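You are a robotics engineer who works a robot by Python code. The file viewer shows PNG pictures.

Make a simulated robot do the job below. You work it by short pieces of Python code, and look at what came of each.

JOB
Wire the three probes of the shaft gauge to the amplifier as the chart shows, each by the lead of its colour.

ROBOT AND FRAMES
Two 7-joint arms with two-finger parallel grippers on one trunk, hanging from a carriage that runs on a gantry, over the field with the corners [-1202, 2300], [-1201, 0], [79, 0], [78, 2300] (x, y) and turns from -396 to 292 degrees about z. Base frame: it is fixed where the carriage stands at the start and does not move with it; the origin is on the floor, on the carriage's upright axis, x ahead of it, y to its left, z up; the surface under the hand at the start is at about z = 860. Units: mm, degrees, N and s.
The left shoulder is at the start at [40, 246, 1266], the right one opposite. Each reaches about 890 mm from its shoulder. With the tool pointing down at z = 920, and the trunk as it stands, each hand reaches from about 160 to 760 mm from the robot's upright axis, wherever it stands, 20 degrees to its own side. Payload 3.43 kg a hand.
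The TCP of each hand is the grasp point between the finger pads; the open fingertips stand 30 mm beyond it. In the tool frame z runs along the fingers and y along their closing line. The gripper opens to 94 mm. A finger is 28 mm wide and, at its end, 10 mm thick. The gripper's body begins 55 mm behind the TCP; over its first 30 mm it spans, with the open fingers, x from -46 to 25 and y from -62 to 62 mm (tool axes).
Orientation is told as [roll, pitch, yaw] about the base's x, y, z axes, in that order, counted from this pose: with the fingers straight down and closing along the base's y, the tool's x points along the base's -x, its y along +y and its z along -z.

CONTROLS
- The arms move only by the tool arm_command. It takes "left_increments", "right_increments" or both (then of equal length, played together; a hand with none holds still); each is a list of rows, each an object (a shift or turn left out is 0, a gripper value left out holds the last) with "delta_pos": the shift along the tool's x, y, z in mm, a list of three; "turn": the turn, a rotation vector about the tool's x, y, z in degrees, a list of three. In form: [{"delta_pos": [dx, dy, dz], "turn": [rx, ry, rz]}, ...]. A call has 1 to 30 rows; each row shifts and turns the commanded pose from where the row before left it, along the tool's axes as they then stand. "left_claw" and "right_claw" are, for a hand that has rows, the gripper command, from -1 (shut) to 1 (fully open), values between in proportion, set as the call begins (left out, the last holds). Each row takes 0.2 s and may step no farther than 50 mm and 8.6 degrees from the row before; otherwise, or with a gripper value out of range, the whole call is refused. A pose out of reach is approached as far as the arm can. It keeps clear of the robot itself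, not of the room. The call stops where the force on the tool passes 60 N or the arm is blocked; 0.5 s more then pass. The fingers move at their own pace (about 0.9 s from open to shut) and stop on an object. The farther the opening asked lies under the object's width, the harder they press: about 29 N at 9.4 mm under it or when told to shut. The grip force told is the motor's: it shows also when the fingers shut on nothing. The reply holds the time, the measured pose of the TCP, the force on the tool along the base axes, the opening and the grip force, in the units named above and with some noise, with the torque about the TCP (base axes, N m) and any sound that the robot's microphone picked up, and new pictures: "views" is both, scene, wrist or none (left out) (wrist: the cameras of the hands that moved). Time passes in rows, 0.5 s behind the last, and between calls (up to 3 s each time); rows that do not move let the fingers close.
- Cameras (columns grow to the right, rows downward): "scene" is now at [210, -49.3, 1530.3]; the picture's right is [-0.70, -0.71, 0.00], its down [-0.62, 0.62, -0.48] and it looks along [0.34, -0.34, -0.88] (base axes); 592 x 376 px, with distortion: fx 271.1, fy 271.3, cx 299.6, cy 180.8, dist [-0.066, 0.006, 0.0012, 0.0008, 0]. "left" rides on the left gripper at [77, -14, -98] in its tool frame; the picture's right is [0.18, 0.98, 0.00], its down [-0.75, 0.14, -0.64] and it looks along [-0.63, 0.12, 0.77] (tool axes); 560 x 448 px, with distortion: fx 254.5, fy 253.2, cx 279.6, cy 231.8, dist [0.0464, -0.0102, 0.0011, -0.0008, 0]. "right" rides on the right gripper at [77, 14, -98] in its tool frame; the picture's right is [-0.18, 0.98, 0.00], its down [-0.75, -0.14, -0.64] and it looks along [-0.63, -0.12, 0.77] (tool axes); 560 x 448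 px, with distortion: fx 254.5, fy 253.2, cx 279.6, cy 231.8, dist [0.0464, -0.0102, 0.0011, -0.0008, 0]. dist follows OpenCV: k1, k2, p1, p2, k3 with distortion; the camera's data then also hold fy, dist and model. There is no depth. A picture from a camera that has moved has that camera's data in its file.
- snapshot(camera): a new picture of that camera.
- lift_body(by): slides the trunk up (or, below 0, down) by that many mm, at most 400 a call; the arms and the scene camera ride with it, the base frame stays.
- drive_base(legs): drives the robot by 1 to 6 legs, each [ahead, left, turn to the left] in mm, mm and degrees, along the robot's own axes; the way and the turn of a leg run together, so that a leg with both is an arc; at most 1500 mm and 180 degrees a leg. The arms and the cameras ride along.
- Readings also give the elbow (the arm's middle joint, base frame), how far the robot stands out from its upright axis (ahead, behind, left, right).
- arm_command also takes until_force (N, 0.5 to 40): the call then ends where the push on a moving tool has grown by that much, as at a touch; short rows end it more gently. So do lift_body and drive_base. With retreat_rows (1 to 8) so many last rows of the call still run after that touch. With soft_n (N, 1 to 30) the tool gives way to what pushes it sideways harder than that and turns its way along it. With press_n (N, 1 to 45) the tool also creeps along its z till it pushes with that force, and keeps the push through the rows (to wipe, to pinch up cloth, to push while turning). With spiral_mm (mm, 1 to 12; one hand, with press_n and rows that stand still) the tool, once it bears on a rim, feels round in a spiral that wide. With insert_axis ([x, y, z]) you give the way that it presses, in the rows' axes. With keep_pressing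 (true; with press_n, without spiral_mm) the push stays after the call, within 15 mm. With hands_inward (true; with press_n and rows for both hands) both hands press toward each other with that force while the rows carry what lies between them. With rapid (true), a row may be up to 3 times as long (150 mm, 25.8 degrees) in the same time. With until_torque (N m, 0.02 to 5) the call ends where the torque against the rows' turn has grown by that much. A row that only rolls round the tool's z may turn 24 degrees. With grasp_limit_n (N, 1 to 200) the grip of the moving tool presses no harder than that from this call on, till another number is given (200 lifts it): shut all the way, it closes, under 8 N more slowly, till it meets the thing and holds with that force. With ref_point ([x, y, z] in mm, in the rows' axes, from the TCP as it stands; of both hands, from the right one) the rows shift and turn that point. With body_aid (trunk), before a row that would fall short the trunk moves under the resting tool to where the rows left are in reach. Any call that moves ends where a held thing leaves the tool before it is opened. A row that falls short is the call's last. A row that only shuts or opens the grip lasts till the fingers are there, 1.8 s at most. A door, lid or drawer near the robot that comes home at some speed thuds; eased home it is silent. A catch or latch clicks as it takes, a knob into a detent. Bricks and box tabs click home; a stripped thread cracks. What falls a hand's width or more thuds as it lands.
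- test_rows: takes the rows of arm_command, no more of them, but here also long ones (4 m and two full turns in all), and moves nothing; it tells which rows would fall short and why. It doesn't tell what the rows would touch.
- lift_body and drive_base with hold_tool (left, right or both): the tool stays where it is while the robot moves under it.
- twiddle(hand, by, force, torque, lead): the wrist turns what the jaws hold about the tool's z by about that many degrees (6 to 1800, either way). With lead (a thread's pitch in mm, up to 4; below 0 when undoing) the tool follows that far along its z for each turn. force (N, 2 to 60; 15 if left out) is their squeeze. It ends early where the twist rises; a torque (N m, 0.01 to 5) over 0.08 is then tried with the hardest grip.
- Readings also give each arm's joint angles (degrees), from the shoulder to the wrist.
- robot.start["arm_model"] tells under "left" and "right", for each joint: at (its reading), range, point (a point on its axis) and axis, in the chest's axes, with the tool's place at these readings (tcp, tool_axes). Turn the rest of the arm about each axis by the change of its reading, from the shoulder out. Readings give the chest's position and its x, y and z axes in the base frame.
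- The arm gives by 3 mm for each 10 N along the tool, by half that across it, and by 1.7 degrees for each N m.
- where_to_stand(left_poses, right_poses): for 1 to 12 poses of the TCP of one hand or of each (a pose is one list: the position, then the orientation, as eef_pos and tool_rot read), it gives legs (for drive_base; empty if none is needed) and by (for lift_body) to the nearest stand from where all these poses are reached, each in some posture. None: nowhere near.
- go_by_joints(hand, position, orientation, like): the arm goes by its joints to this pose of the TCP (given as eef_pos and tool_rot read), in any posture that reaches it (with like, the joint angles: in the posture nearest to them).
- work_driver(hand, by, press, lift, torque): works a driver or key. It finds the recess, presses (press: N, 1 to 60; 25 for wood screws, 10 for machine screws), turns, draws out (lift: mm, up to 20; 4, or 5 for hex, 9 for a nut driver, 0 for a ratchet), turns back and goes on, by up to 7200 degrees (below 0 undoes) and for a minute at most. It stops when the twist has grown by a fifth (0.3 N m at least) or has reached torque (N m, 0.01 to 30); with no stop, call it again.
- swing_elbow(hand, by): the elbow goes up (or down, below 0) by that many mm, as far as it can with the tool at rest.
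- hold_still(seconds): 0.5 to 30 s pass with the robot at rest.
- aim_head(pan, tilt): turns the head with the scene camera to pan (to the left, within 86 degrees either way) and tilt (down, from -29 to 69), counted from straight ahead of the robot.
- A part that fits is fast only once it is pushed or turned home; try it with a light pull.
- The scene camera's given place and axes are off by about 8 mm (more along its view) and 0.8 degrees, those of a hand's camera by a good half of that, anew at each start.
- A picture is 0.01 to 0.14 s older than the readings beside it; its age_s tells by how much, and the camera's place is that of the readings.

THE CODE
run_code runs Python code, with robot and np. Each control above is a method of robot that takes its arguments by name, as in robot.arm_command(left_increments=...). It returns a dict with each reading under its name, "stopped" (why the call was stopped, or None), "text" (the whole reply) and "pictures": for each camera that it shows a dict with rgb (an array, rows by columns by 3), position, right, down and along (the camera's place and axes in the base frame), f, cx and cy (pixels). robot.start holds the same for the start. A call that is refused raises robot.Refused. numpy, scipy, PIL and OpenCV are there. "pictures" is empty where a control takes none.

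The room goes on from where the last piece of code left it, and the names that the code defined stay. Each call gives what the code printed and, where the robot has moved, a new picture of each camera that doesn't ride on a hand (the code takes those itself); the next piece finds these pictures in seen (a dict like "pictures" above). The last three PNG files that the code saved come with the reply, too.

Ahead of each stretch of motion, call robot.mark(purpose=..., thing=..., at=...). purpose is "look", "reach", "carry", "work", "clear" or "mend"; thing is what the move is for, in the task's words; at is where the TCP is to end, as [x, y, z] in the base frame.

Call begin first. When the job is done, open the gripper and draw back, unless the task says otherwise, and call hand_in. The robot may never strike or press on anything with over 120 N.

Request:
begin()

```text
The code runs in /workdir/runs/start0.
t: 0.0
left_eef_pos: [543.0, 68.8, 1223.0]
left_tool_rot: [0.1, -0.1, 0.1]
left_force: [-0.5, 0.0, -0.6]
left_torque: [-0.02, 0.0, 0.01]
left_grip_width: 94.0
left_finger_force: 0.0
left_joint angles: [129.3, 6.5, -117.1, 72.1, -83.7, 43.4, 148.4]
left_elbow: [309.8, 258.8, 1472.0]
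right_eef_pos: [389.5, -367.3, 1196.1]
right_tool_rot: [0.0, 0.0, 0.0]
right_force: [-0.1, 0.2, 0.1]
right_torque: [-0.01, 0.01, 0.02]
right_grip_width: 93.8
right_finger_force: 0.0
right_joint angles: [-9.8, 135.3, 19.8, 119.8, -68.2, 40.2, 140.1]
right_elbow: [110.0, -475.1, 1505.8]
trunk travel left (down, up): [-419.0, 362.0]
robot x, y, heading: [2.7, -1.9, 0.1]
stands out: [597.0, 94.0, 338.0, 561.0]
chest position: [0.2, 0.2, 1266.9]
chest axes: [[1.0, 0.0, 0.0], [0.0, 1.0, 0.0], [0.0, 0.0, 1.0]]
head pan, tilt: [-44.7, 61.2]
at 0 s; pictures: scene
```

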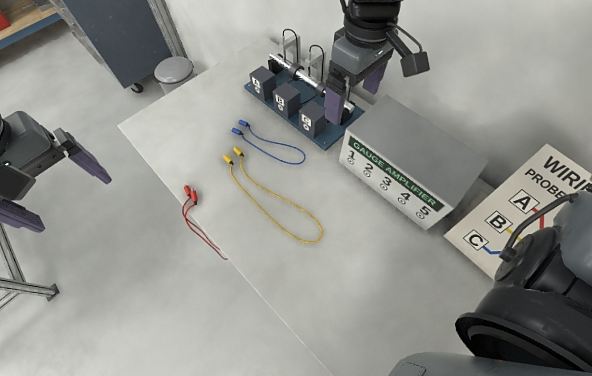

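```python
from PIL import Image
import cv2
print(robot.start.keys())
print(robot.start['arm_model'])
def save(p,name,s=2,crop=None):
    im=Image.fromarray(p['rgb'] if isinstance(p,dict) else p)
    if crop: im=im.crop(crop)
    im=im.resize((int(im.width*s),int(im.height*s)),Image.BICUBIC); im.save(name)
P={}
for c in ['scene','left','right']:
    r=robot.snapshot(camera=c)
    P[c]=r['pictures'][c]
    print({k:v for k,v in P[c].items() if k!='rgb'})
    save(P[c],c+'.png',2)
```

```text
dict_keys(['stopped', 'text', 't', 'left_eef_pos', 'left_tool_rot', 'left_force', 'left_torque', 'left_grip_width', 'left_finger_force', 'left_joint angles', 'left_elbow', 'right_eef_pos', 'right_tool_rot', 'right_force', 'right_torque', 'right_grip_width', 'right_finger_force', 'right_joint angles', 'right_elbow', 'trunk travel left (down, up)', 'robot x, y, heading', 'stands out', 'chest position', 'chest axes', 'head pan, tilt', 'pictures', 'arm_model'])
{'left': {'at': [129.31, 6.52, -117.07, 72.07, -83.65, 43.44, 148.41], 'range': [[-66.0, 170.0], [-23.0, 147.0], [-147.0, 147.0], [2.0, 144.0], [-84.0, 84.0], [-115.0, 115.0], [-172.0, 172.0]], 'point': [[40.0, 173.2, 0.0], [40.0, 246.2, 0.0], [118.1, 257.7, 64.0], [311.9, 257.0, 204.3], [496.9, 40.5, 203.1], [542.7, 68.7, 146.3], [542.7, 68.7, 91.3]], 'axis': [[0.0, -1.0, 0.0], [-0.6336, 0.0, 0.7737], [-0.7687, -0.1135, -0.6295], [0.5242, 0.4522, -0.7216], [-0.6185, -0.3804, -0.6876], [-0.5238, 0.8518, 0.0], [0.0, 0.0, 1.0]], 'slides': [False, False, False, False, False, False, False], 'tcp': [542.7, 68.6, -43.7], 'tool_axes': [[-1.0, 0.0, 0.0], [0.0, 1.0, 0.0], [0.0, 0.0, -1.0]]}, 'right': {'at': [-9.79, 135.31, 19.76, 119.79, -68.21, 40.16, 140.05], 'range': [[-66.0, 170.0], [-23.0, 147.0], [-147.0, 147.0], [2.0, 144.0], [-84.0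, 84.0], [-115.0, 115.0], [-172.0, 172.0]], 'point': [[40.0, -173.2, 0.0], [40.0, -246.2, 0.0], [52.3, -317.7, 71.2], [111.2, -476.9, 239.7], [350.3, -334.3, 179.6], [388.9, -366.7, 119.8], [388.9, -366.7, 64.8]], 'axis': [[0.0, -1.0, 0.0], [-0.9854, 0.0, 0.1701], [0.1209, -0.7033, 0.7006], [-0.2206, 0.6691, 0.7097], [0.5859, -0.4909, 0.6449], [0.6422, 0.7665, 0.0], [-0.0001, 0.0, -1.0]], 'slides': [False, False, False, False, False, False, False], 'tcp': [388.9, -366.7, -70.2], 'tool_axes': [[-1.0, 0.0001, 0.0001], [0.0001, 1.0, 0.0], [-0.0001, 0.0, -1.0]]}}
{'position': array([ 210. ,  -49.3, 1530.3]), 'right': array([-0.7033, -0.7109,  0.    ]), 'down': array([-0.6231,  0.6164, -0.4814]), 'along': array([ 0.3423, -0.3386, -0.8765]), 'f': 271.1, 'cx': 299.6, 'cy': 180.8, 'fy': 271.3, 'dist': array([-0.066 ,  0.006 ,  0.0012,  0.0008,  0.    ]), 'model': 'radial', 'age_s': 0.045}
{'position': array([ 466.2,   54.8, 1320.1]), 'right': array([-1.844e-01,  9.828e-01,  1.000e-04]), 'down': array([0.7535, 0.1414, 0.6421]), 'along': array([ 0.631 ,  0.1184, -0.7666]), 'f': 254.5, 'cx': 279.6, 'cy': 231.8, 'fy': 253.2, 'dist': array([ 0.0464, -0.0102,  0.0011, -0.0008,  0.    ]), 'model': 'radial', 'age_s': 0.05}
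{'position': array([ 311.9, -351.7, 1293.3]), 'right': array([0.1848, 0.9828, 0.001 ]), 'down': array([ 0.7535, -0.1424,  0.6418]), 'along': array([ 0.6309, -0.1178, -0.7668]), 'f': 254.5, 'cx': 279.6, 'cy': 231.8, 'fy': 253.2, 'dist': array([ 0.0464, -0.0102,  0.0011, -0.0008,  0.    ]), 'model': 'radial', 'age_s': 0.049}
at 0 s; pictures: scene.png, left.png, right.png
```

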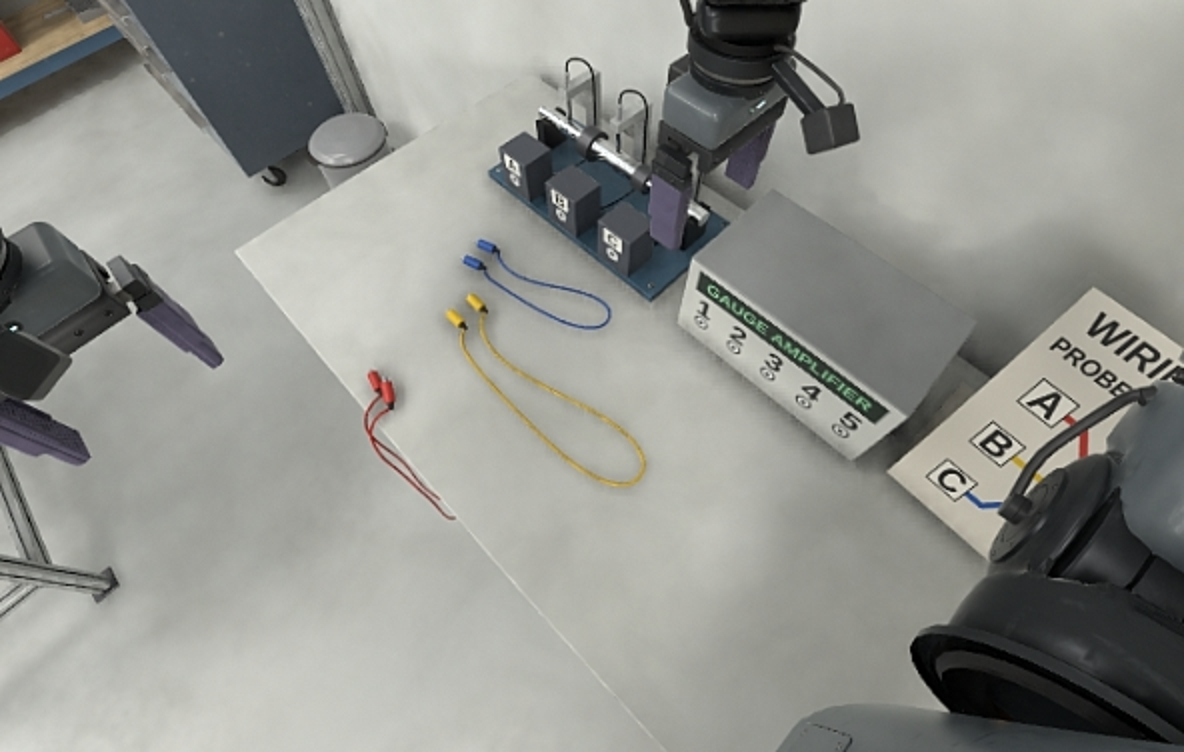

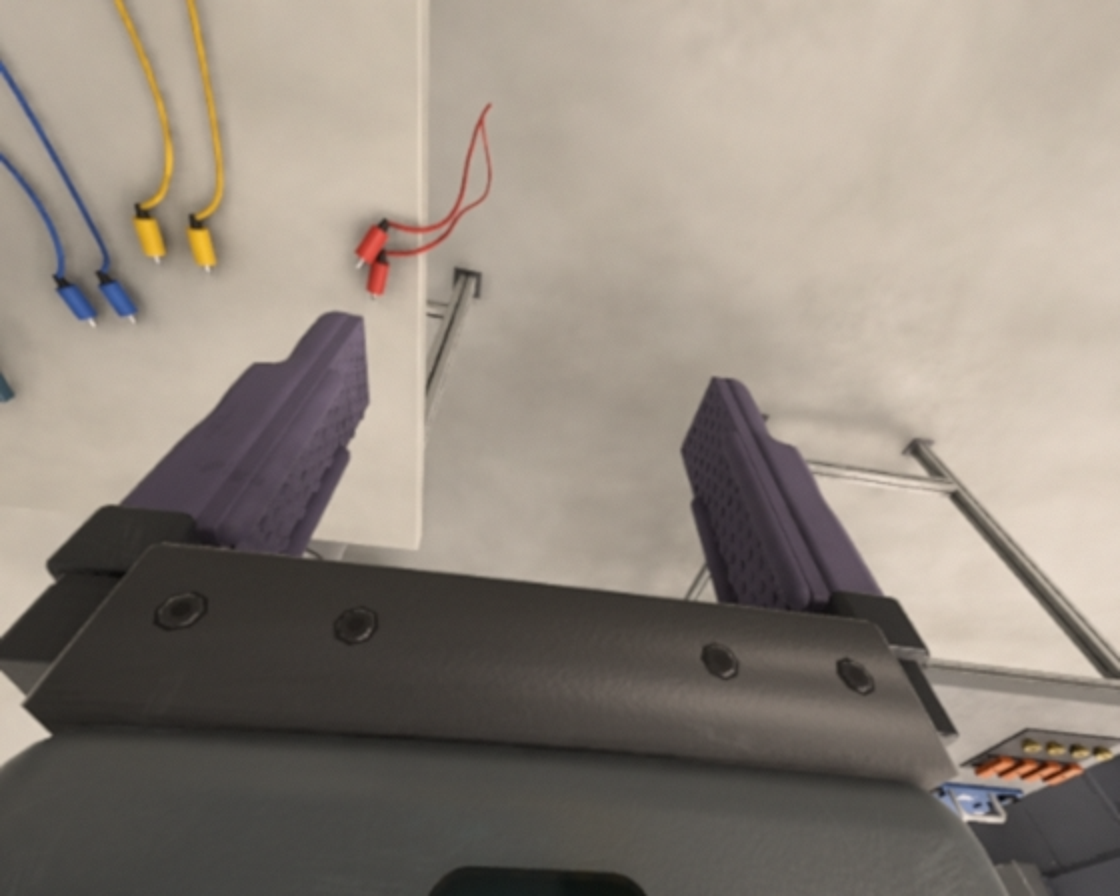

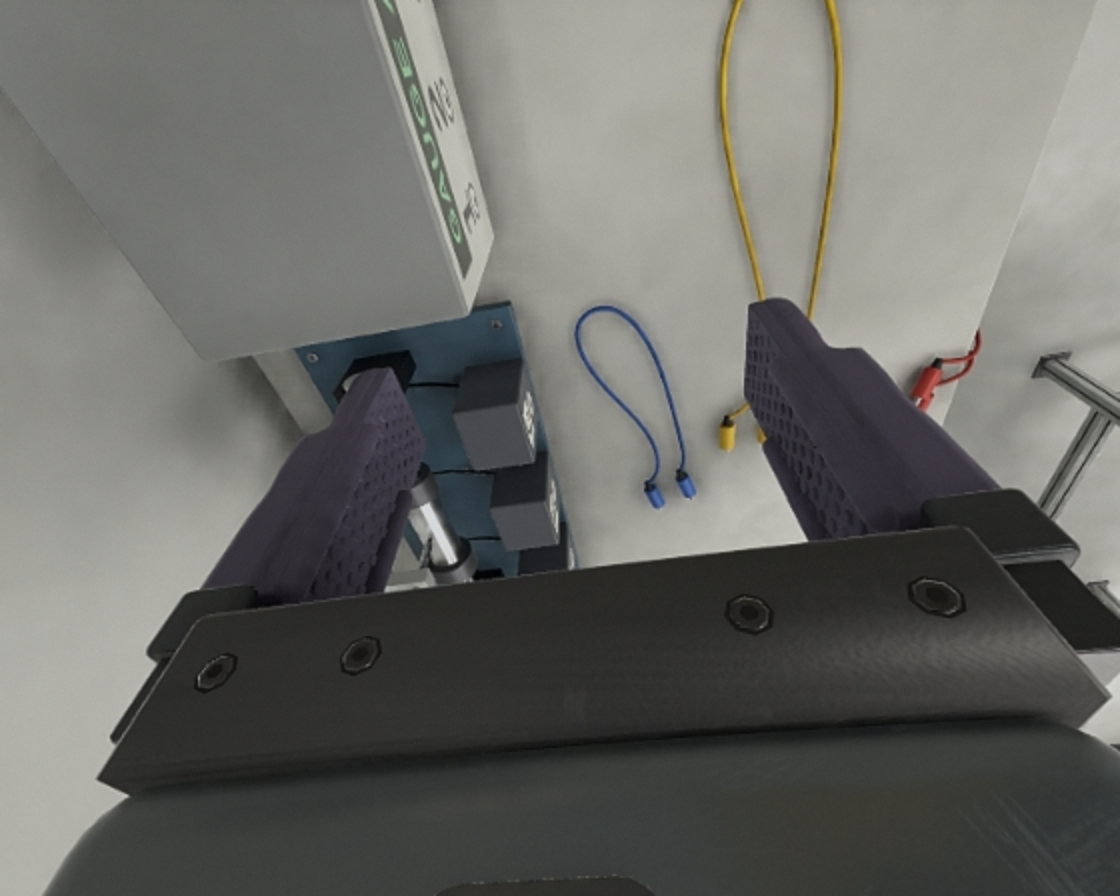

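```python
from scipy.spatial.transform import Rotation as Rot
def ray(p,u,v):
    K=np.array([[p['f'],0,p['cx']],[0,p['fy'],p['cy']],[0,0,1.]])
    x,y=cv2.undistortPoints(np.array([[[u,v]]],float),K,np.array(p['dist'],float))[0,0]
    d=x*np.array(p['right'])+y*np.array(p['down'])+np.array(p['along'])
    return np.array(p['position'],float),d/np.linalg.norm(d)
def onz(p,u,v,z):
    o,d=ray(p,u,v); return o+d*(z-o[2])/d[2]
def onplane(p,u,v,p0,n):
    o,d=ray(p,u,v); return o+d*np.dot(np.array(p0)-o,n)/np.dot(d,n)
def proj(p,X):
    X=np.atleast_2d(np.array(X,float))-p['position']
    R=np.array([p['right'],p['down'],p['along']])
    Xc=X@R.T
    K=np.array([[p['f'],0,p['cx']],[0,p['fy'],p['cy']],[0,0,1.]])
    uv,_=cv2.projectPoints(Xc,np.zeros(3),np.zeros(3),K,np.array(p['dist'],float))
    return uv[:,0]
def tri(obs):
    A=np.zeros((3,3));b=np.zeros(3);rs=[]
    for p,u,v in obs:
        o,d=ray(p,u,v);M=np.eye(3)-np.outer(d,d);A+=M;b+=M@o;rs.append((o,M))
    X=np.linalg.solve(A,b)
    return X,[round(float(np.linalg.norm(M@(X-o))),1) for o,M in rs]
np.set_printoptions(precision=1,suppress=True)
S,L,R=P['scene'],P['left'],P['right']
h=lambda u,v:((u-.5)/2,(v-.5)/2)
print('blue1',tri([(S,*h(486,246)),(L,*h(76,302)),(R,*h(655,497))]))
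print('blue2',tri([(S,*h(471,262)),(L,*h(117,297)),(R,*h(686,487))]))
print('yel1',tri([(S,*h(475,301)),(L,*h(150,238)),(R,*h(727,437))]))
print('yel2',tri([(S,*h(455,318)),(L,*h(202,247))]))
print('red1',tri([(S,*h(388,391)),(L,*h(372,243)),(R,*h(927,382))]))
print('red2',tri([(S,*h(375,380)),(L,*h(378,277))]))
print('table corner',tri([(S,*h(236,251)),(L,*h(418,548))]))
print('amp top front left',tri([(S,*h(692,257)),(R,*h(467,314))]))
print('amp bottom front left',tri([(S,*h(678,322)),(R,*h(494,235))]))
print('amp top back left',tri([(S,*h(773,190)),(R,*h(203,360))]))
print('base corner',tri([(S,*h(651,297)),(R,*h(512,303))]))
for n,(u,v) in dict(corner=(236,251),edge=(665,750),ampL=(678,322),ampR=(853,460),baseR=(651,300),baseL=(489,175),chart1=(888,471),chart2=(1093,288),chart3=(985,558)).items():
    print(n,onz(S,*h(u,v),860))
save(S,'a.png',6,(220,20,380,170))
save(S,'b.png',6,(330,120,592,290))
```

```text
blue1 (array([ 724.8, -318.7,  882.4]), [7.5, 2.3, 5.8])
blue2 (array([ 714.5, -283.5,  883.1]), [8.7, 3.6, 5.5])
yel1 (array([ 655. , -241.7,  881.8]), [7.5, 1.5, 6.6])
yel2 (array([ 649. , -198.2,  896. ]), [2.0, 2.0])
red1 (array([620.7, -68.1, 886.8]), [6.5, 1.6, 6.9])
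red2 (array([641.9, -62.5, 903.9]), [1.1, 1.1])
table corner (array([985.7, -29. , 900.8]), [5.2, 5.2])
amp top front left (array([ 424.5, -423. , 1024.6]), [6.7, 6.7])
amp bottom front left (array([ 420.5, -418.6,  893.6]), [6.5, 6.5])
amp top back left (array([ 410.8, -552.9, 1056.6]), [5.7, 5.7])
base corner (array([ 471.8, -418. ,  900.2]), [7.5, 7.5])
corner [1044.8  -28.   860. ]
edge [ 98.3 -33.8 860. ]
ampL [ 438.6 -437.6  860. ]
ampR [ 136.8 -440.5  860. ]
baseR [ 493.3 -438.3  860. ]
baseL [ 877.3 -434.3  860. ]
chart1 [  95.5 -460.6  860. ]
chart2 [   7.1 -974.7  860. ]
chart3 [ -51.3 -450.8  860. ]
at 0 s; pictures: a.png, b.png
```

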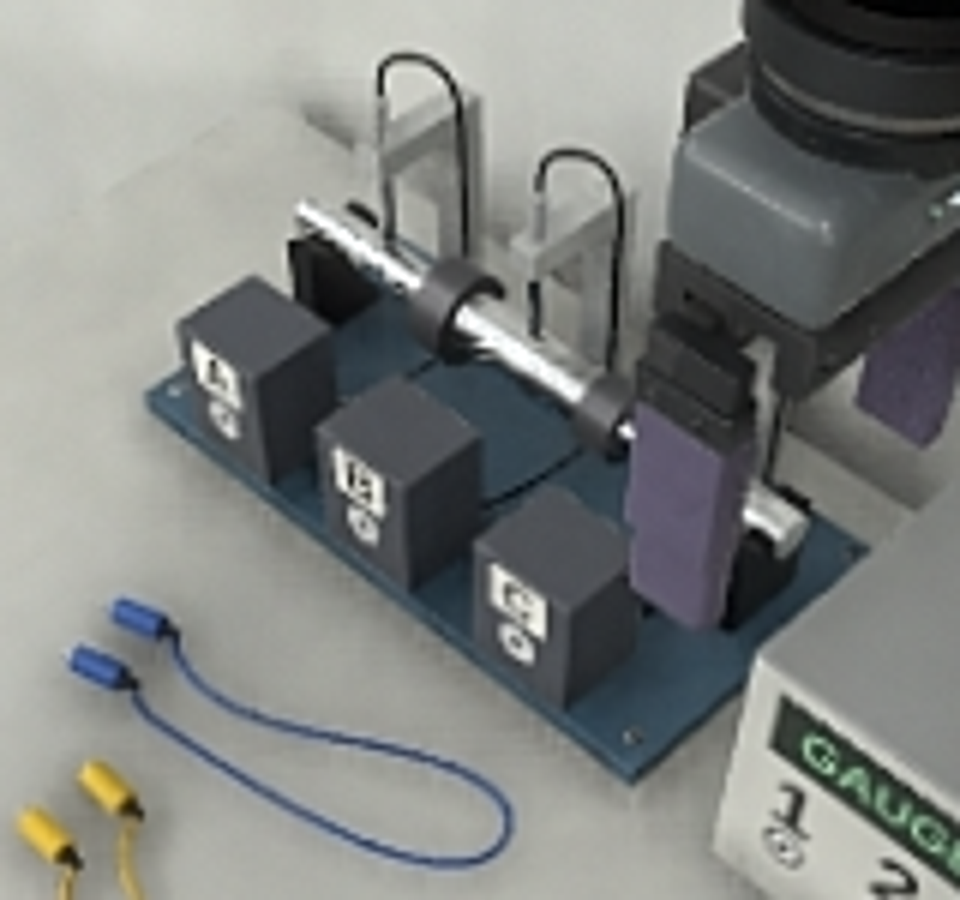

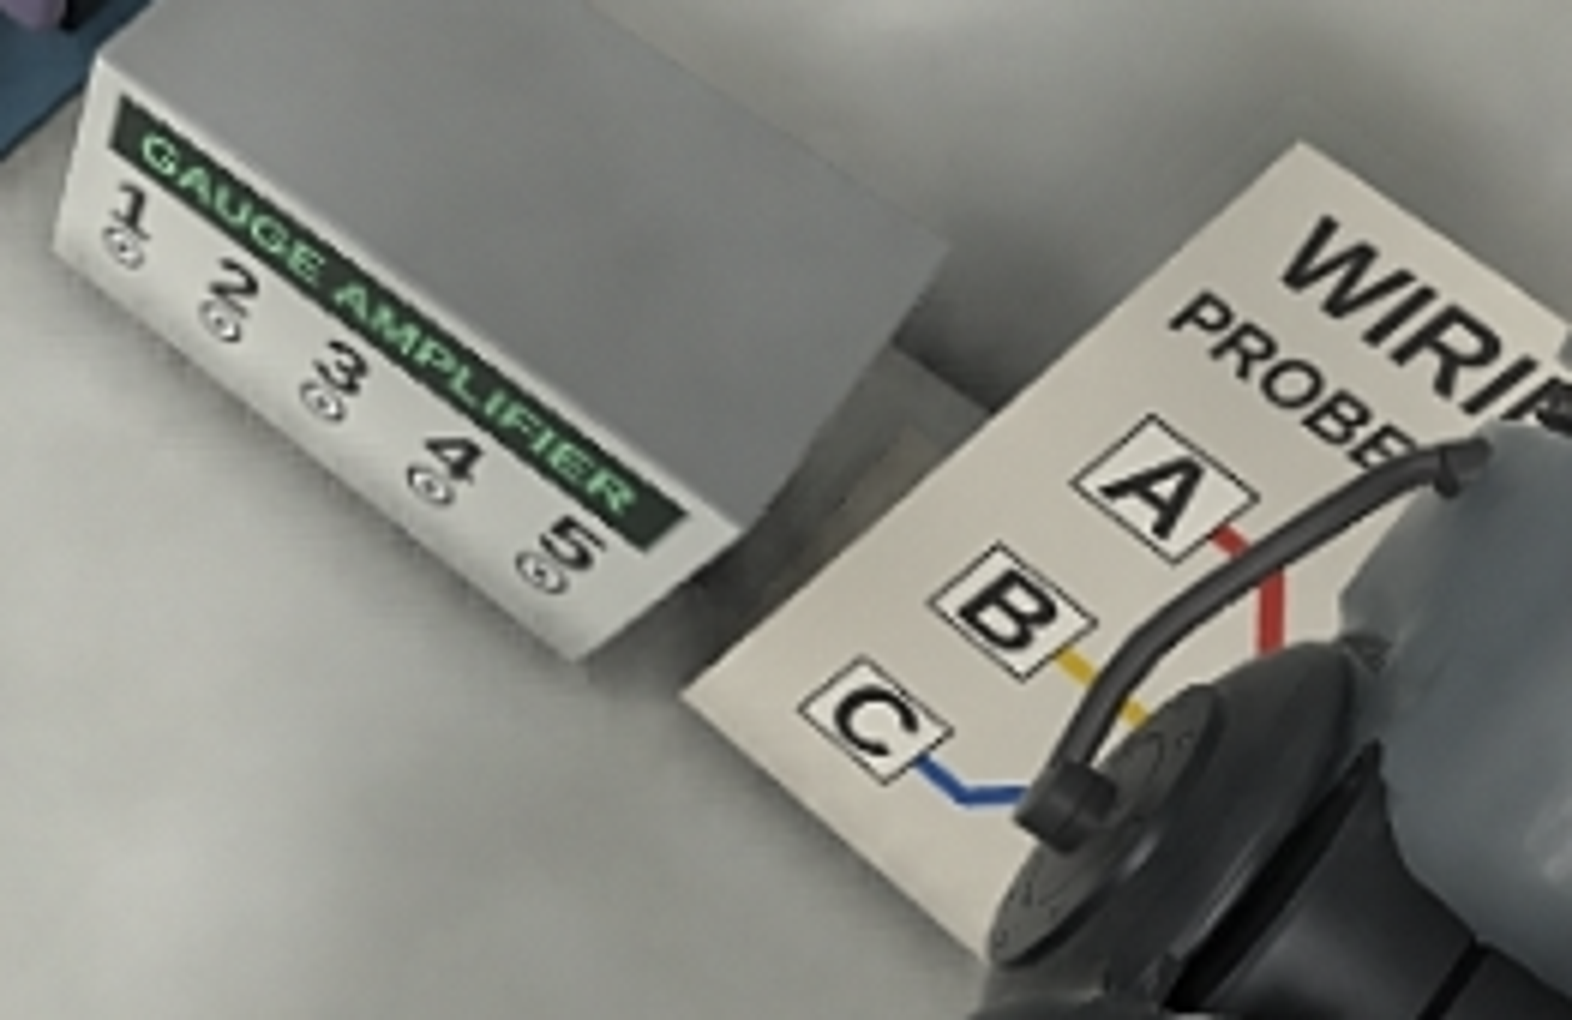

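```python
def avg(c,n=6):
    ps=[robot.snapshot(camera=c)['pictures'][c] for i in range(n)]
    p=dict(ps[-1]); p['rgb']=np.mean([q['rgb'].astype(float) for q in ps],0).round().astype(np.uint8)
    for k in ['position','right','down','along']: p[k]=np.mean([q[k] for q in ps],0)
    return p
r=robot.snapshot(camera='left'); print(r.keys()); print(r['text'])
S0,L0,R0=avg('scene'),avg('left'),avg('right')
save(L0,'a.png',7,(10,80,230,180))
save(R0,'b.png',6,(300,150,500,270))
save(S0,'c.png',8,(165,105,285,225))
for z in (860,875):
  print(onz(R,*h(255,357),z),onz(R,*h(305,437),z),onz(S,330+895/6,120+345/6,z),onz(S,330+990/6,120+410/6,z))
  print(onz(R,*h(1093,0),z),onz(R,*h(945,425),z),onz(L,*h(420,0),z),onz(L,*h(418,548),z))
print(onplane(S,*h(1093,288),[95,0,0],[1,0,0]))
print(L0['position'],L['position'])
```

```text
dict_keys(['stopped', 'text', 'taken', 'pictures'])
taken
[ 487.5 -672.1  860. ] [ 581.9 -674.1  860. ] [ 110.9 -689.4  860. ] [  59.8 -690.4  860. ]
[362.4 -28.2 860. ] [689.7 -21.  860. ] [469.4 -37.5 860. ] [1027.4  -35.9  860. ]
[ 481.4 -661.   875. ] [ 572.6 -662.9  875. ] [ 113.1 -675.1  875. ] [  63.2 -676.   875. ]
[360.7 -39.4 875. ] [676.6 -32.5 875. ] [469.3 -34.5 875. ] [1009.1  -33.   875. ]
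[  95.  -573.7 1150.4]
[ 466.2   54.8 1320.1] [ 466.2   54.8 1320.1]
at 0 s; pictures: a.png, b.png, c.png
```

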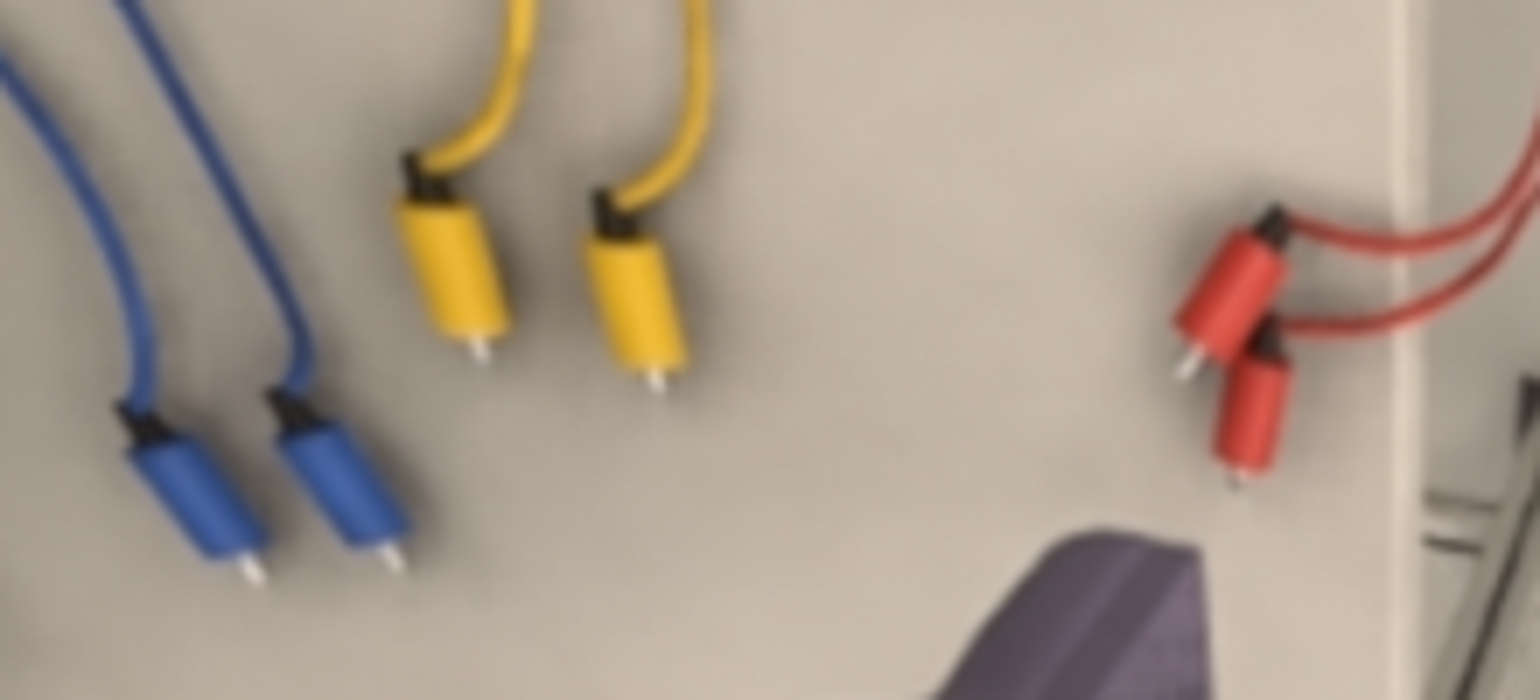

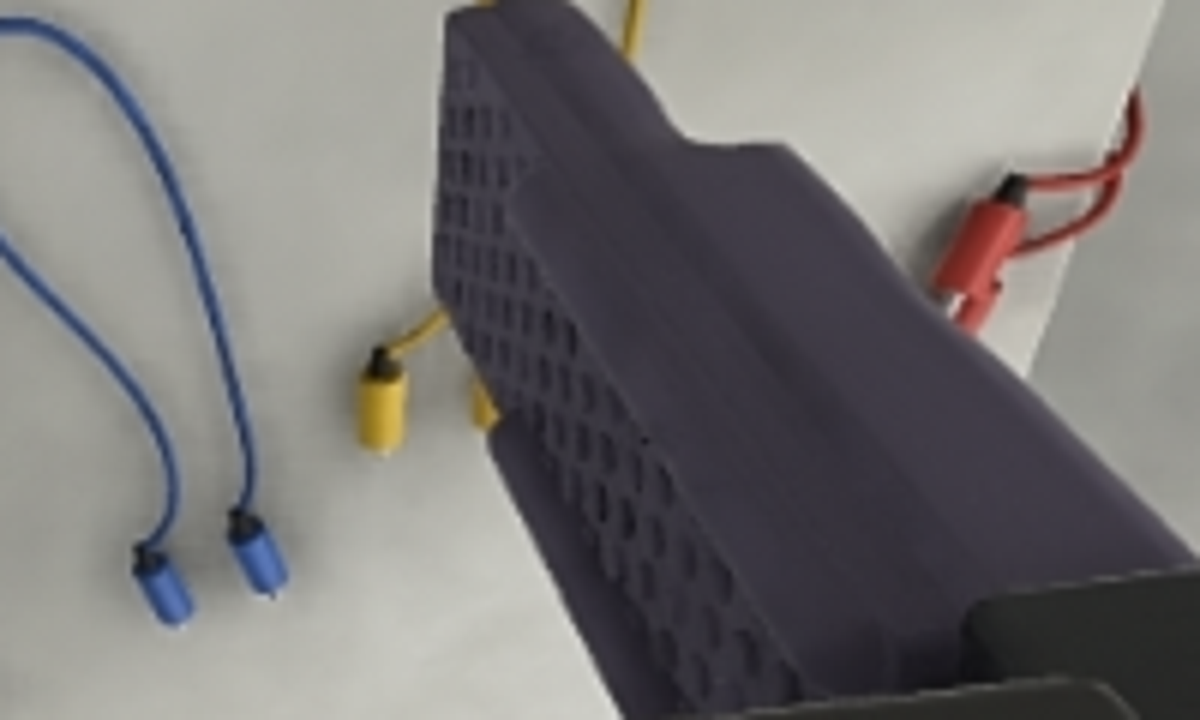

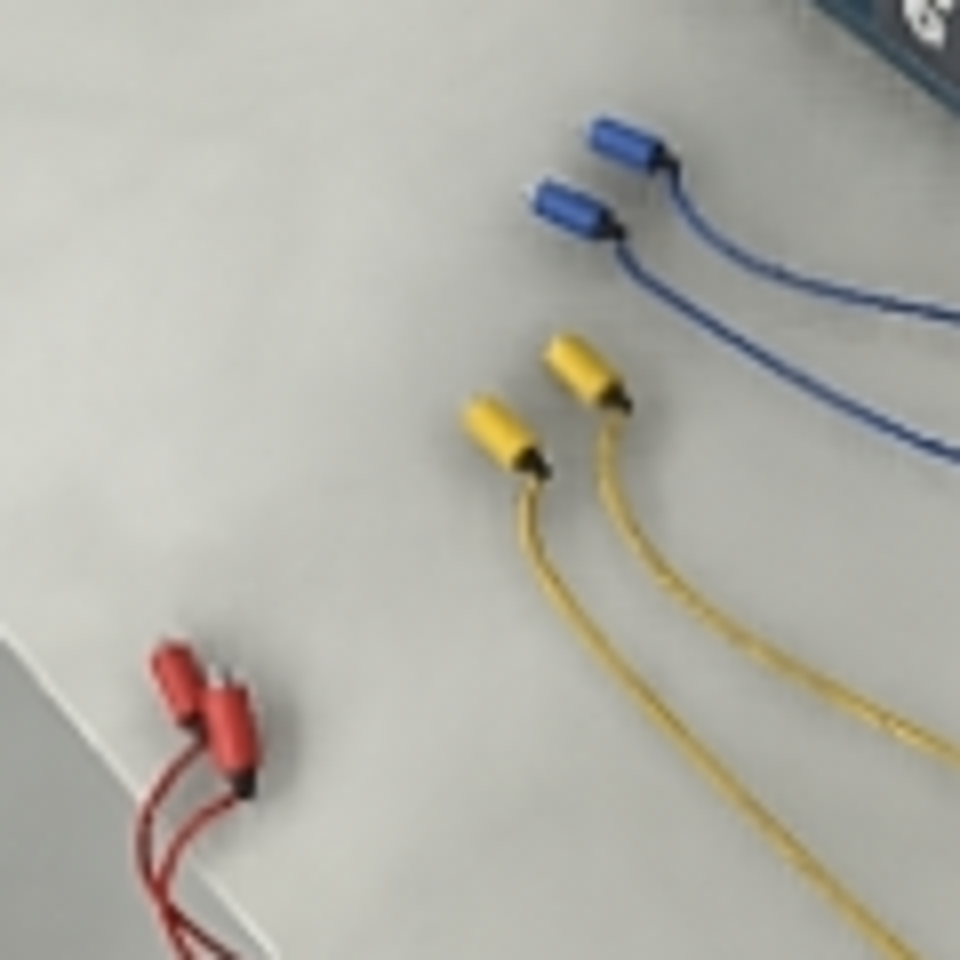

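```python
from scipy.optimize import least_squares
AM=robot.start['arm_model']
R0m=np.diag([-1.,1,-1])
def Rt(rpy): return Rot.from_euler('xyz',rpy,degrees=True).as_matrix()@R0m
def rpy(Rm): return Rot.from_matrix(Rm@R0m).as_euler('xyz',degrees=True)
def rodr(a,t):
    K=np.array([[0,-a[2],a[1]],[a[2],0,-a[0]],[-a[1],a[0],0]]);return np.eye(3)+np.sin(t)*K+(1-np.cos(t))*K@K
def fk(hand,q):
    m=AM[hand];Rm=np.eye(3);t=np.zeros(3);pts=[]
    for i in range(7):
        a=np.array(m['axis'][i]);a/=np.linalg.norm(a);p=np.array(m['point'][i])
        pts.append(Rm@p+t)
        Ri=rodr(a,np.radians(q[i]-m['at'][i]))
        t=t+Rm@(p-Ri@p);Rm=Rm@Ri
    return Rm@np.array(m['tcp'])+t,Rm@np.array(m['tool_axes']).T,np.array(pts)
def ik(hand,pos,Rm,stand,q0,wc=0.0):
    Rz=Rot.from_euler('z',stand[3],degrees=True).as_matrix()
    p=Rz.T@(np.array(pos)-np.array(stand[:3]));Rd=Rz.T@Rm
    rg=np.array(AM[hand]['range']);mid=rg.mean(1);hw=(rg[:,1]-rg[:,0])/2
    def f(q):
        a,b,_=fk(hand,q)
        return np.r_[a-p,300*Rot.from_matrix(Rd.T@b).as_rotvec(),0.01*(q-q0),wc*((q-mid)/hw)**3]
    s=least_squares(f,np.clip(q0,rg[:,0]+.01,rg[:,1]-.01),bounds=(rg[:,0],rg[:,1]),max_nfev=60)
    pts=fk(hand,s.x)[2]@Rz.T+stand[:3]
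    return s.x,np.linalg.norm(s.fun[:6]),pts
print(Rt([0,-30,0]))
for n,(u,v) in dict(A=(225,420),B=(365,528),C=(517,645)).items(): print(n,onplane(S,220+u/6-.5,20+v/6-.5,[0,-445,0],[0,1,0]))
for n,(u,v) in {1:(123,250),2:(222,323),3:(324,402),4:(431,485),5:(541,573)}.items(): print(n,onplane(S,330+u/6-.5,120+v/6-.5,[0,-435,0],[0,1,0]))
T=30
poses={'blue':([720,-320,895],[0,-T,20]),'yel':([650,-240,895],[0,-T,0]),'red':([610,-65,895],[0,-T,-30]),'A':([790,-400,935],[0,-T,-90]),'C':([560,-400,935],[0,-T,-90]),'1':([400,-390,935],[0,-T,-90]),'5':([165,-390,935],[0,-T,-90])}
for st in ([75,5,1267,-45],[75,5,1267,-70],[75,5,1267,-90],[75,5,1350,-70]):
    print(st)
    for n,(p,o) in poses.items():
        q,e,pts=ik('left',p,Rt(o),np.array(st,float),np.array(AM['left']['at']),wc=3)
        print('  ',n,q,round(e,1),pts[3])
```

```text
[[-0.9  0.   0.5]
 [ 0.   1.   0. ]
 [-0.5  0.  -0.9]]
A [ 815.4 -445.   882.5]
B [ 698.4 -445.   882.3]
C [ 583.6 -445.   882.9]
1 [ 401.8 -435.   901. ]
2 [ 344.5 -435.   904.2]
3 [ 287.8 -435.   905. ]
4 [ 231.2 -435.   905.9]
5 [ 175.  -435.   905.5]
[75, 5, 1267, -45]
   blue [ 50.3   7.7 -32.   52.3 -28.  -92.2 110.7] 0.0 [ 493.7  -24.7 1071.6]
   yel [ 60.1  29.5 -67.4  78.2 -84.  -56.  172. ] 30.1 [ 571.2   57.3 1123.2]
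   red [ 62.   69.6 -85.6 125.2 -61.  -47.3 148.5] 0.1 [ 587.   275.  1199.9]
   A [  81.8    5.6 -147.    11.6   -9.7   51.6  111.1] 3.8 [ 523.4  -72.2 1192.7]
   C [ 80.6  25.9 -93.2  78.7 -51.   -9.7  93.1] 0.0 [ 584.1   13.6 1213.5]
   1 [ 80.4  18.7 -95.5  97.2 -55.2 -24.9 114.8] 0.0 [ 563.8  -23.5 1209. ]
   5 [ 79.3 -12.1 -98.2  95.6 -68.6 -37.  146. ] 0.1 [ 430.8 -146.  1202.6]
[75, 5, 1267, -70]
   blue [  19.6   28.2   -3.3   87.1   -8.8 -104.3   92.5] 0.0 [513.6 -16.  995.4]
   yel [ 10.5  57.2 -16.1 105.4 -84.  -61.9 172. ] 58.3 [ 605.1   87.  1084.6]
   red [ 48.  107.5 -95.7 139.3 -26.5 -49.  138.8] 0.1 [ 613.5  217.6 1313. ]
   A [ 78.   62.  -90.3  61.4 -49.3  10.4  72.1] 0.0 [ 649.9  -22.4 1228.2]
   C [ 73.2  65.3 -86.8 105.3 -50.3 -17.9 101.6] 0.0 [ 652.9   -0.9 1219.7]
   1 [ 78.   51.  -94.2 119.7 -58.  -34.  128.1] 0.0 [ 628.4  -82.6 1215.4]
   5 [ 80.1   8.2 -97.5 112.  -81.3 -42.2 172. ] 0.4 [ 450.6 -256.3 1204.6]
[75, 5, 1267, -90]
   blue [  -5.7   27.    33.   101.8  -13.6 -105.6   90.4] 0.0 [489.9 -31.9 971.5]
   yel [ 136.9  130.9 -141.3  119.2  -84.   -60.5  172. ] 46.9 [ 590.2   88.6 1099.1]
   red [   6.9  116.8 -108.8  140.6   38.3  -42.7  121.8] 0.1 [ 637.    -9.8 1391.1]
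   A [ 59.7  96.6 -84.   80.  -36.9  13.7  80.7] 0.0 [ 661.4  -29.9 1273.8]
   C [ 61.2  98.  -84.7 120.2 -38.5 -17.3 104.2] 0.0 [ 661.1  -22.1 1277.4]
   1 [ 64.3  80.4 -84.8 135.1 -55.3 -39.4 131.4] 0.1 [ 650.1 -114.9 1231.7]
   5 [ 67.8  35.  -87.2 125.3 -84.  -49.8 172. ] 40.1 [ 489.8 -309.3 1156.9]
[75, 5, 1350, -70]
   blue [ 18.7  28.3  -7.6  76.6 -15.  -93.1 103.5] 0.0 [ 510.7  -12.8 1075.6]
   yel [ 12.8  47.7 -20.7  95.5 -84.  -71.1 172. ] 12.5 [ 576.3   59.  1126.3]
   red [ 26.5  95.3 -90.6 128.   -2.9 -51.4 127.6] 0.0 [ 639.6  168.4 1350.1]
   A [ 66.9  56.2 -86.6  51.9 -42.   11.9  68.1] 0.0 [ 636.   -43.9 1267.5]
   C [ 59.1  61.5 -82.4  97.8 -40.5 -20.7  92.3] 0.0 [ 642.1   -5.8 1256.6]
   1 [ 56.5  50.1 -83.1 111.5 -47.5 -41.3 109.4] 0.0 [ 615.   -57.5 1220.1]
   5 [ 61.8  12.  -93.  103.8 -71.6 -56.6 150.5] 0.1 [ 459.3 -213.8 1188.9]
at 0 s; pictures: none, as the robot has not moved
```

```python
save(L0,'a.png',6,(50,145,210,295))
save(L0,'b.png',6,(320,175,470,325))
st0=robot.start
def totool(p,pos,Rm):
    q=dict(p)
    q['position']=Rm.T@(np.array(p['position'])-pos)
    for k in ['right','down','along']: q[k]=Rm.T@np.array(p[k])
    return q
LT=totool(L0,np.array(st0['left_eef_pos']),Rt(st0['left_tool_rot']))
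np.set_printoptions(precision=3,suppress=True)
print([LT[k] for k in ['position','right','down','along']])
np.set_printoptions(precision=1,suppress=True)
for u,v in [(362,317),(369,400),(349,447),(302,555),(215,545)]: print(onplane(LT,*h(u,v),[0,-47,0],[0,1,0]))
for u,v in [(713,378),(682,450),(694,500),(718,603),(790,608)]: print(onplane(LT,*h(u,v),[0,47,0],[0,1,0]))
rg=np.array(AM['left']['range'])
def best(hand,p,o,st,n=5):
    rg=np.array(AM[hand]['range']);out=[]
    rs=np.random.RandomState(0)
    for q0 in [np.array([60,50,-80,90,-45,-25,110.]),np.array([20,28,-5,80,-10,-90,100.]),np.array([30,90,-90,110,0,-50,120.])]:
        q,e,pts=ik(hand,p,Rt(o),np.array(st,float),q0,wc=3)
        out.append((min((q-rg[:,0]).min(),(rg[:,1]-q).min())-e,q,e,pts))
    return max(out,key=lambda a:a[0])
poses={'blue':([740,-325,895],[0,-T,20]),'yel':([665,-245,895],[0,-T,0]),'red':([620,-65,895],[0,-T,-30]),'A':([815,-400,920],[0,-T,-90]),'C':([580,-400,920],[0,-T,-90]),'1':([400,-390,925],[0,-T,-90]),'5':([175,-390,925],[0,-T,-90])}
for st in ([75,5,1267,-50],[75,5,1320,-55],[75,5,1350,-60]):
    print(st)
    for n,(p,o) in poses.items():
        m,q,e,pts=best('left',p,o,st)
        print('  ',n,q,round(e,1),round(m),pts[3])
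```

```text
[array([ 76.655, -13.696, -97.258]), array([0.183, 0.983, 0.001]), array([-0.755,  0.141, -0.641]), array([-0.63 ,  0.116,  0.768])]
[ 23.5 -47.    7.5]
[  1.6 -47.    8.4]
[ -0.7 -47.   -7.4]
[ -4.7 -47.  -35. ]
[ 20.4 -47.  -54. ]
[ 6.5 47.  40.3]
[-22.   47.   39.9]
[-23.6  47.   16.9]
[-26.6  47.  -18.5]
[ -0.8  47.  -37.2]
[75, 5, 1267, -50]
   blue [ 46.2  12.9 -29.4  57.5  -9.3 -93.4  93.3] 0.0 22 [ 502.7  -27.3 1055.6]
   yel [ 21.6  21.4 -23.   96.2  -4.2 -97.8  72.6] 0.0 17 [468.3  93.9 980.2]
   red [ 43.3  76.9 -67.1 127.2 -59.3 -47.8 145.3] 0.1 17 [ 589.   278.8 1199.1]
   A [ 69.7   7.   30.3  11.1  -0.3 -62.7 -61. ] 4.5 5 [ 540.7  -78.2 1176.6]
   C [ 74.5  33.7 -85.8  80.1 -52.6 -12.9  88.4] 0.0 31 [ 599.2   15.6 1189.1]
   1 [ 75.2  25.3 -90.7 100.8 -57.5 -29.6 114.3] 0.0 26 [ 577.1  -29.5 1185.2]
   5 [ 15.5  -6.4 -57.3 104.7 -10.5 -89.9  29.9] 0.0 17 [308.2  10.9 949.8]
[75, 5, 1320, -55]
   blue [ 40.3  17.5 -27.4  57.9  -7.7 -89.1  95.1] 0.0 26 [ 505.3  -27.  1088.2]
   yel [ 14.8  25.2 -20.1  95.   -5.1 -91.7  77.7] 0.0 23 [ 471.8  102.4 1026.7]
   red [-20.9  17.7  23.2 123.4 -56.4 -70.   73.6] 0.1 21 [ 343.7  250.5 1011.7]
   A [ 64.2  11.4  34.9  12.5  -0.9 -60.  -63.6] 1.5 9 [ 545.   -89.5 1200. ]
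   C [ 64.2  39.5 -79.5  80.9 -48.8 -17.3  83.2] 0.0 35 [ 603.3   14.1 1202.9]
   1 [ 61.5  31.2 -82.4 100.4 -54.3 -37.3 104.6] 0.0 30 [ 576.9  -23.  1177.6]
   5 [ 18.5   0.5 -56.3 101.6 -31.9 -82.5  56.4] 0.0 23 [ 351.9   -1.4 1004. ]
[75, 5, 1350, -60]
   blue [ 33.9  20.2 -24.6  60.2  10.2 -87.3  81. ] 0.0 28 [ 500.5  -30.7 1098.2]
   yel [  8.7  28.  -14.1  95.2 -14.4 -88.2  88.1] 0.0 27 [ 478.   103.9 1055.3]
   red [-32.2  23.2  21.3 122.6 -37.1 -63.3  68.1] 0.0 21 [ 363.2  285.6 1074.6]
   A [ 55.1  14.6  35.9  22.8 -12.2 -62.5 -53.7] 0.1 21 [ 537.5  -97.1 1186. ]
   C [ 57.   45.5 -75.2  83.2 -45.3 -19.3  81. ] 0.0 39 [ 610.    11.6 1215.7]
   1 [ 51.9  36.6 -75.7 101.6 -50.7 -41.5  98.6] 0.0 33 [ 578.5  -19.8 1177.1]
   5 [ 22.5   7.  -59.7 100.9 -36.8 -77.9  70.4] 0.0 30 [ 392.8  -24.7 1042.3]
at 0 s; pictures: a.png, b.png
```

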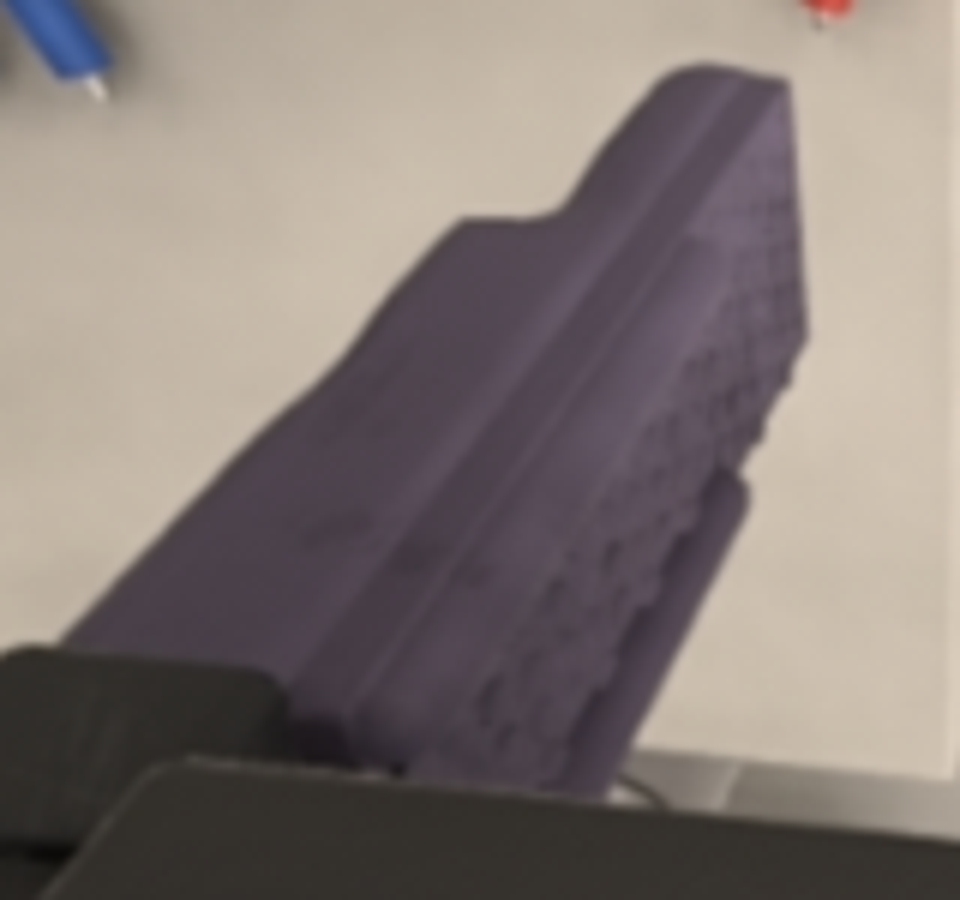

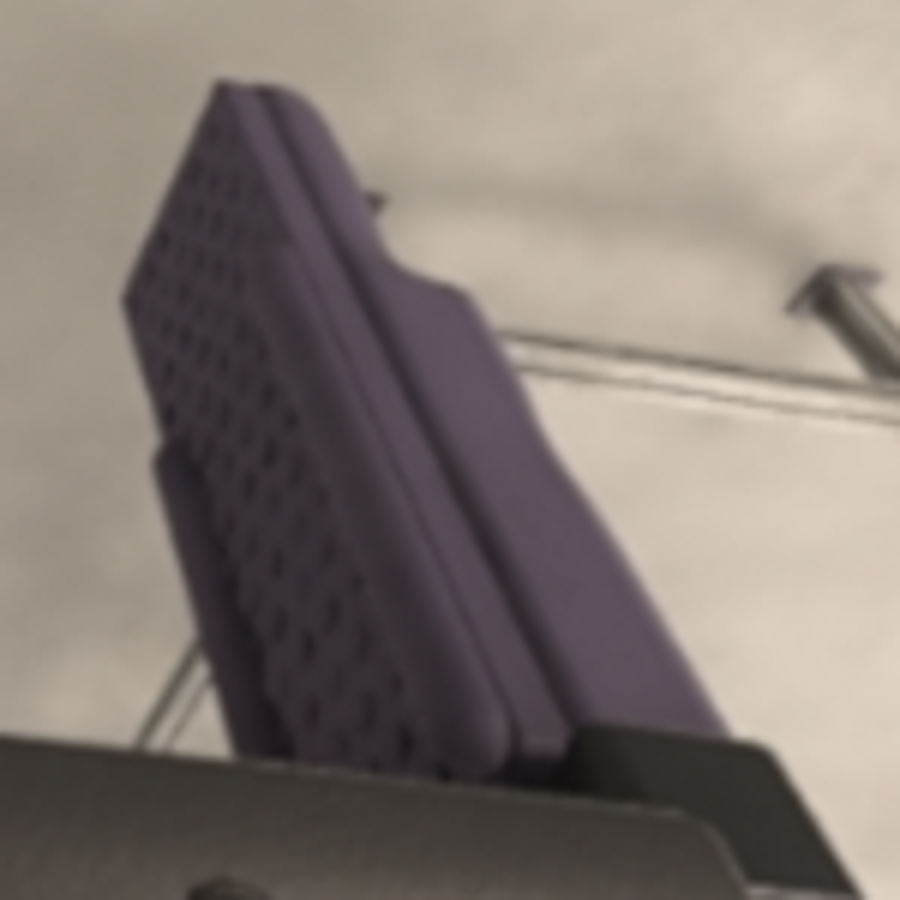

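```python
from PIL import ImageDraw
im=Image.fromarray(S0['rgb']).resize((1184,752));d=ImageDraw.Draw(im)
ch=np.array([[95,-460,860],[-190,-460,860],[-190,-550,1090],[95,-550,1090]],float)
for st,c in (([75,5,1350,-50],'red'),([75,5,1350,-60],'green'),([75,5,1350,-70],'blue')):
    Rz=Rot.from_euler('z',st[3],degrees=True).as_matrix()
    X=(ch-st[:3])@Rz+[0,0,1267]
    uv=proj(S0,X)*2
    d.polygon([tuple(a) for a in uv],outline=c)
im.save('a.png')
print(robot.where_to_stand(left_poses=[list(p)+list(o) for p,o in poses.values()]))
```

```text
{'stopped': None, 'text': 'legs: [[75.5, 0.0, 0.0], [0.0, 0.0, -90.0]]\nby: 0.0', 'legs': [[75.5, 0.0, 0.0], [0.0, 0.0, -90.0]], 'by': 0.0, 'pictures': {}}
at 0 s; pictures: scene, a.png
```

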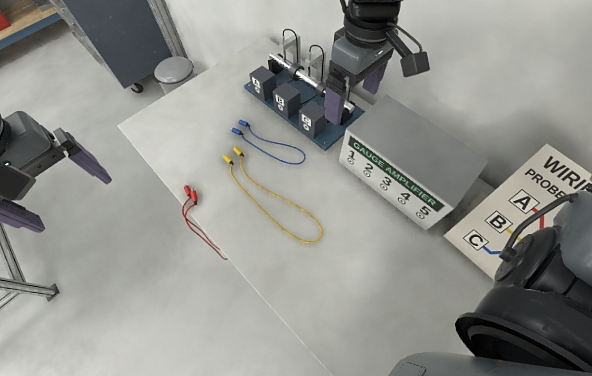

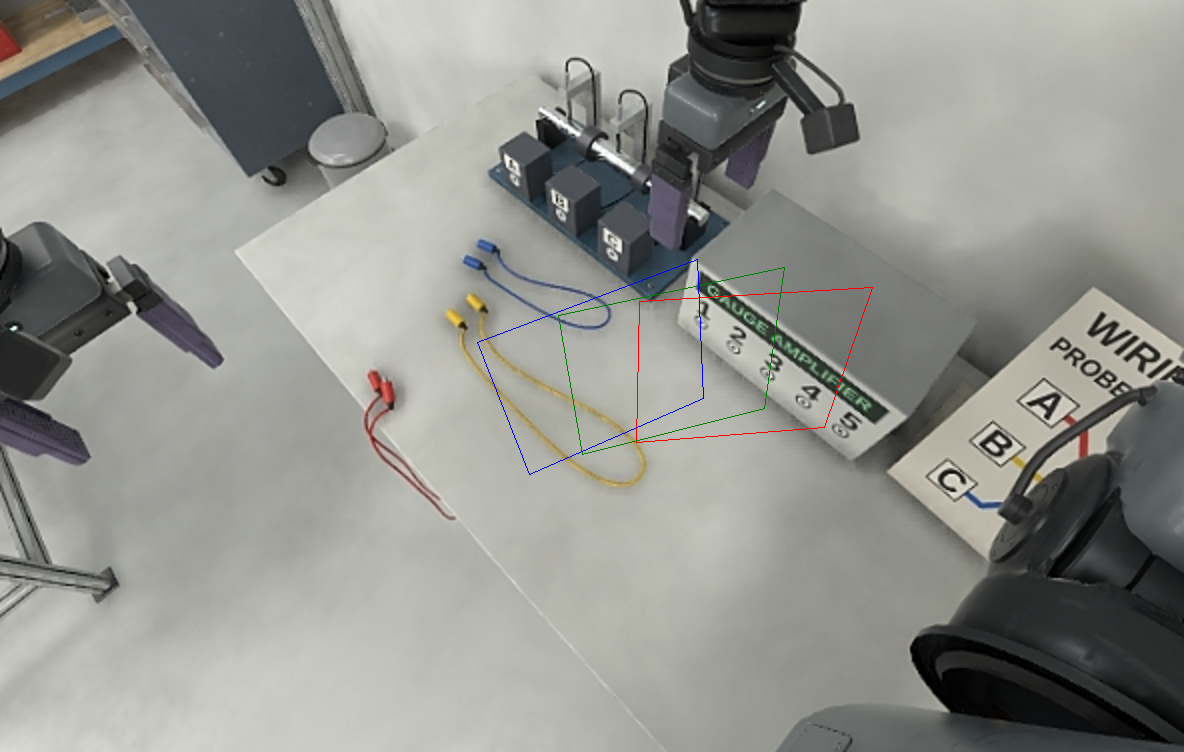

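```python
robot.mark(purpose='reach',thing='working stand in front of the shaft gauge and amplifier',at=[390,-447,1303])
r=robot.lift_body(by=80); print(r['stopped'])
r=robot.drive_base(legs=[[73,2,0],[0,0,-62]]); print(r['text'])
last=r
S1,L1,R1=avg('scene'),avg('left'),avg('right')
save(S1,'a.png',2.5);save(L1,'b.png',2);save(R1,'c.png',2)
```

```text
None
t: 5.2
left_eef_pos: [390.2, -445.6, 1301.0]
left_tool_rot: [0.0, -0.1, -62.0]
left_force: [0.0, 0.1, -0.2]
left_torque: [-0.02, 0.01, 0.02]
left_grip_width: 94.0
left_finger_force: 0.0
left_joint angles: [129.3, 6.5, -117.1, 72.0, -83.7, 43.4, 148.4]
left_elbow: [446.4, -151.5, 1552.7]
right_eef_pos: [-67.3, -513.5, 1276.5]
right_tool_rot: [0.0, 0.0, -61.8]
right_force: [0.6, 0.3, -0.2]
right_torque: [-0.02, 0.03, 0.03]
right_grip_width: 93.8
right_finger_force: 0.1
right_joint angles: [-9.8, 135.2, 19.8, 119.8, -68.3, 40.1, 140.0]
right_elbow: [-296.3, -319.4, 1584.1]
trunk travel left (down, up): [-499.0, 282.0]
robot x, y, heading: [73.1, 0.3, -61.9]
stands out: [597.0, 94.0, 337.0, 561.0]
chest position: [73.4, 1.9, 1345.8]
chest axes: [[0.471, -0.8821, 0.0], [0.8821, 0.471, -0.0001], [0.0001, 0.0, 1.0]]
head pan, tilt: [-44.7, 61.2]
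at 5 s; pictures: scene, a.png, b.png, c.png
```

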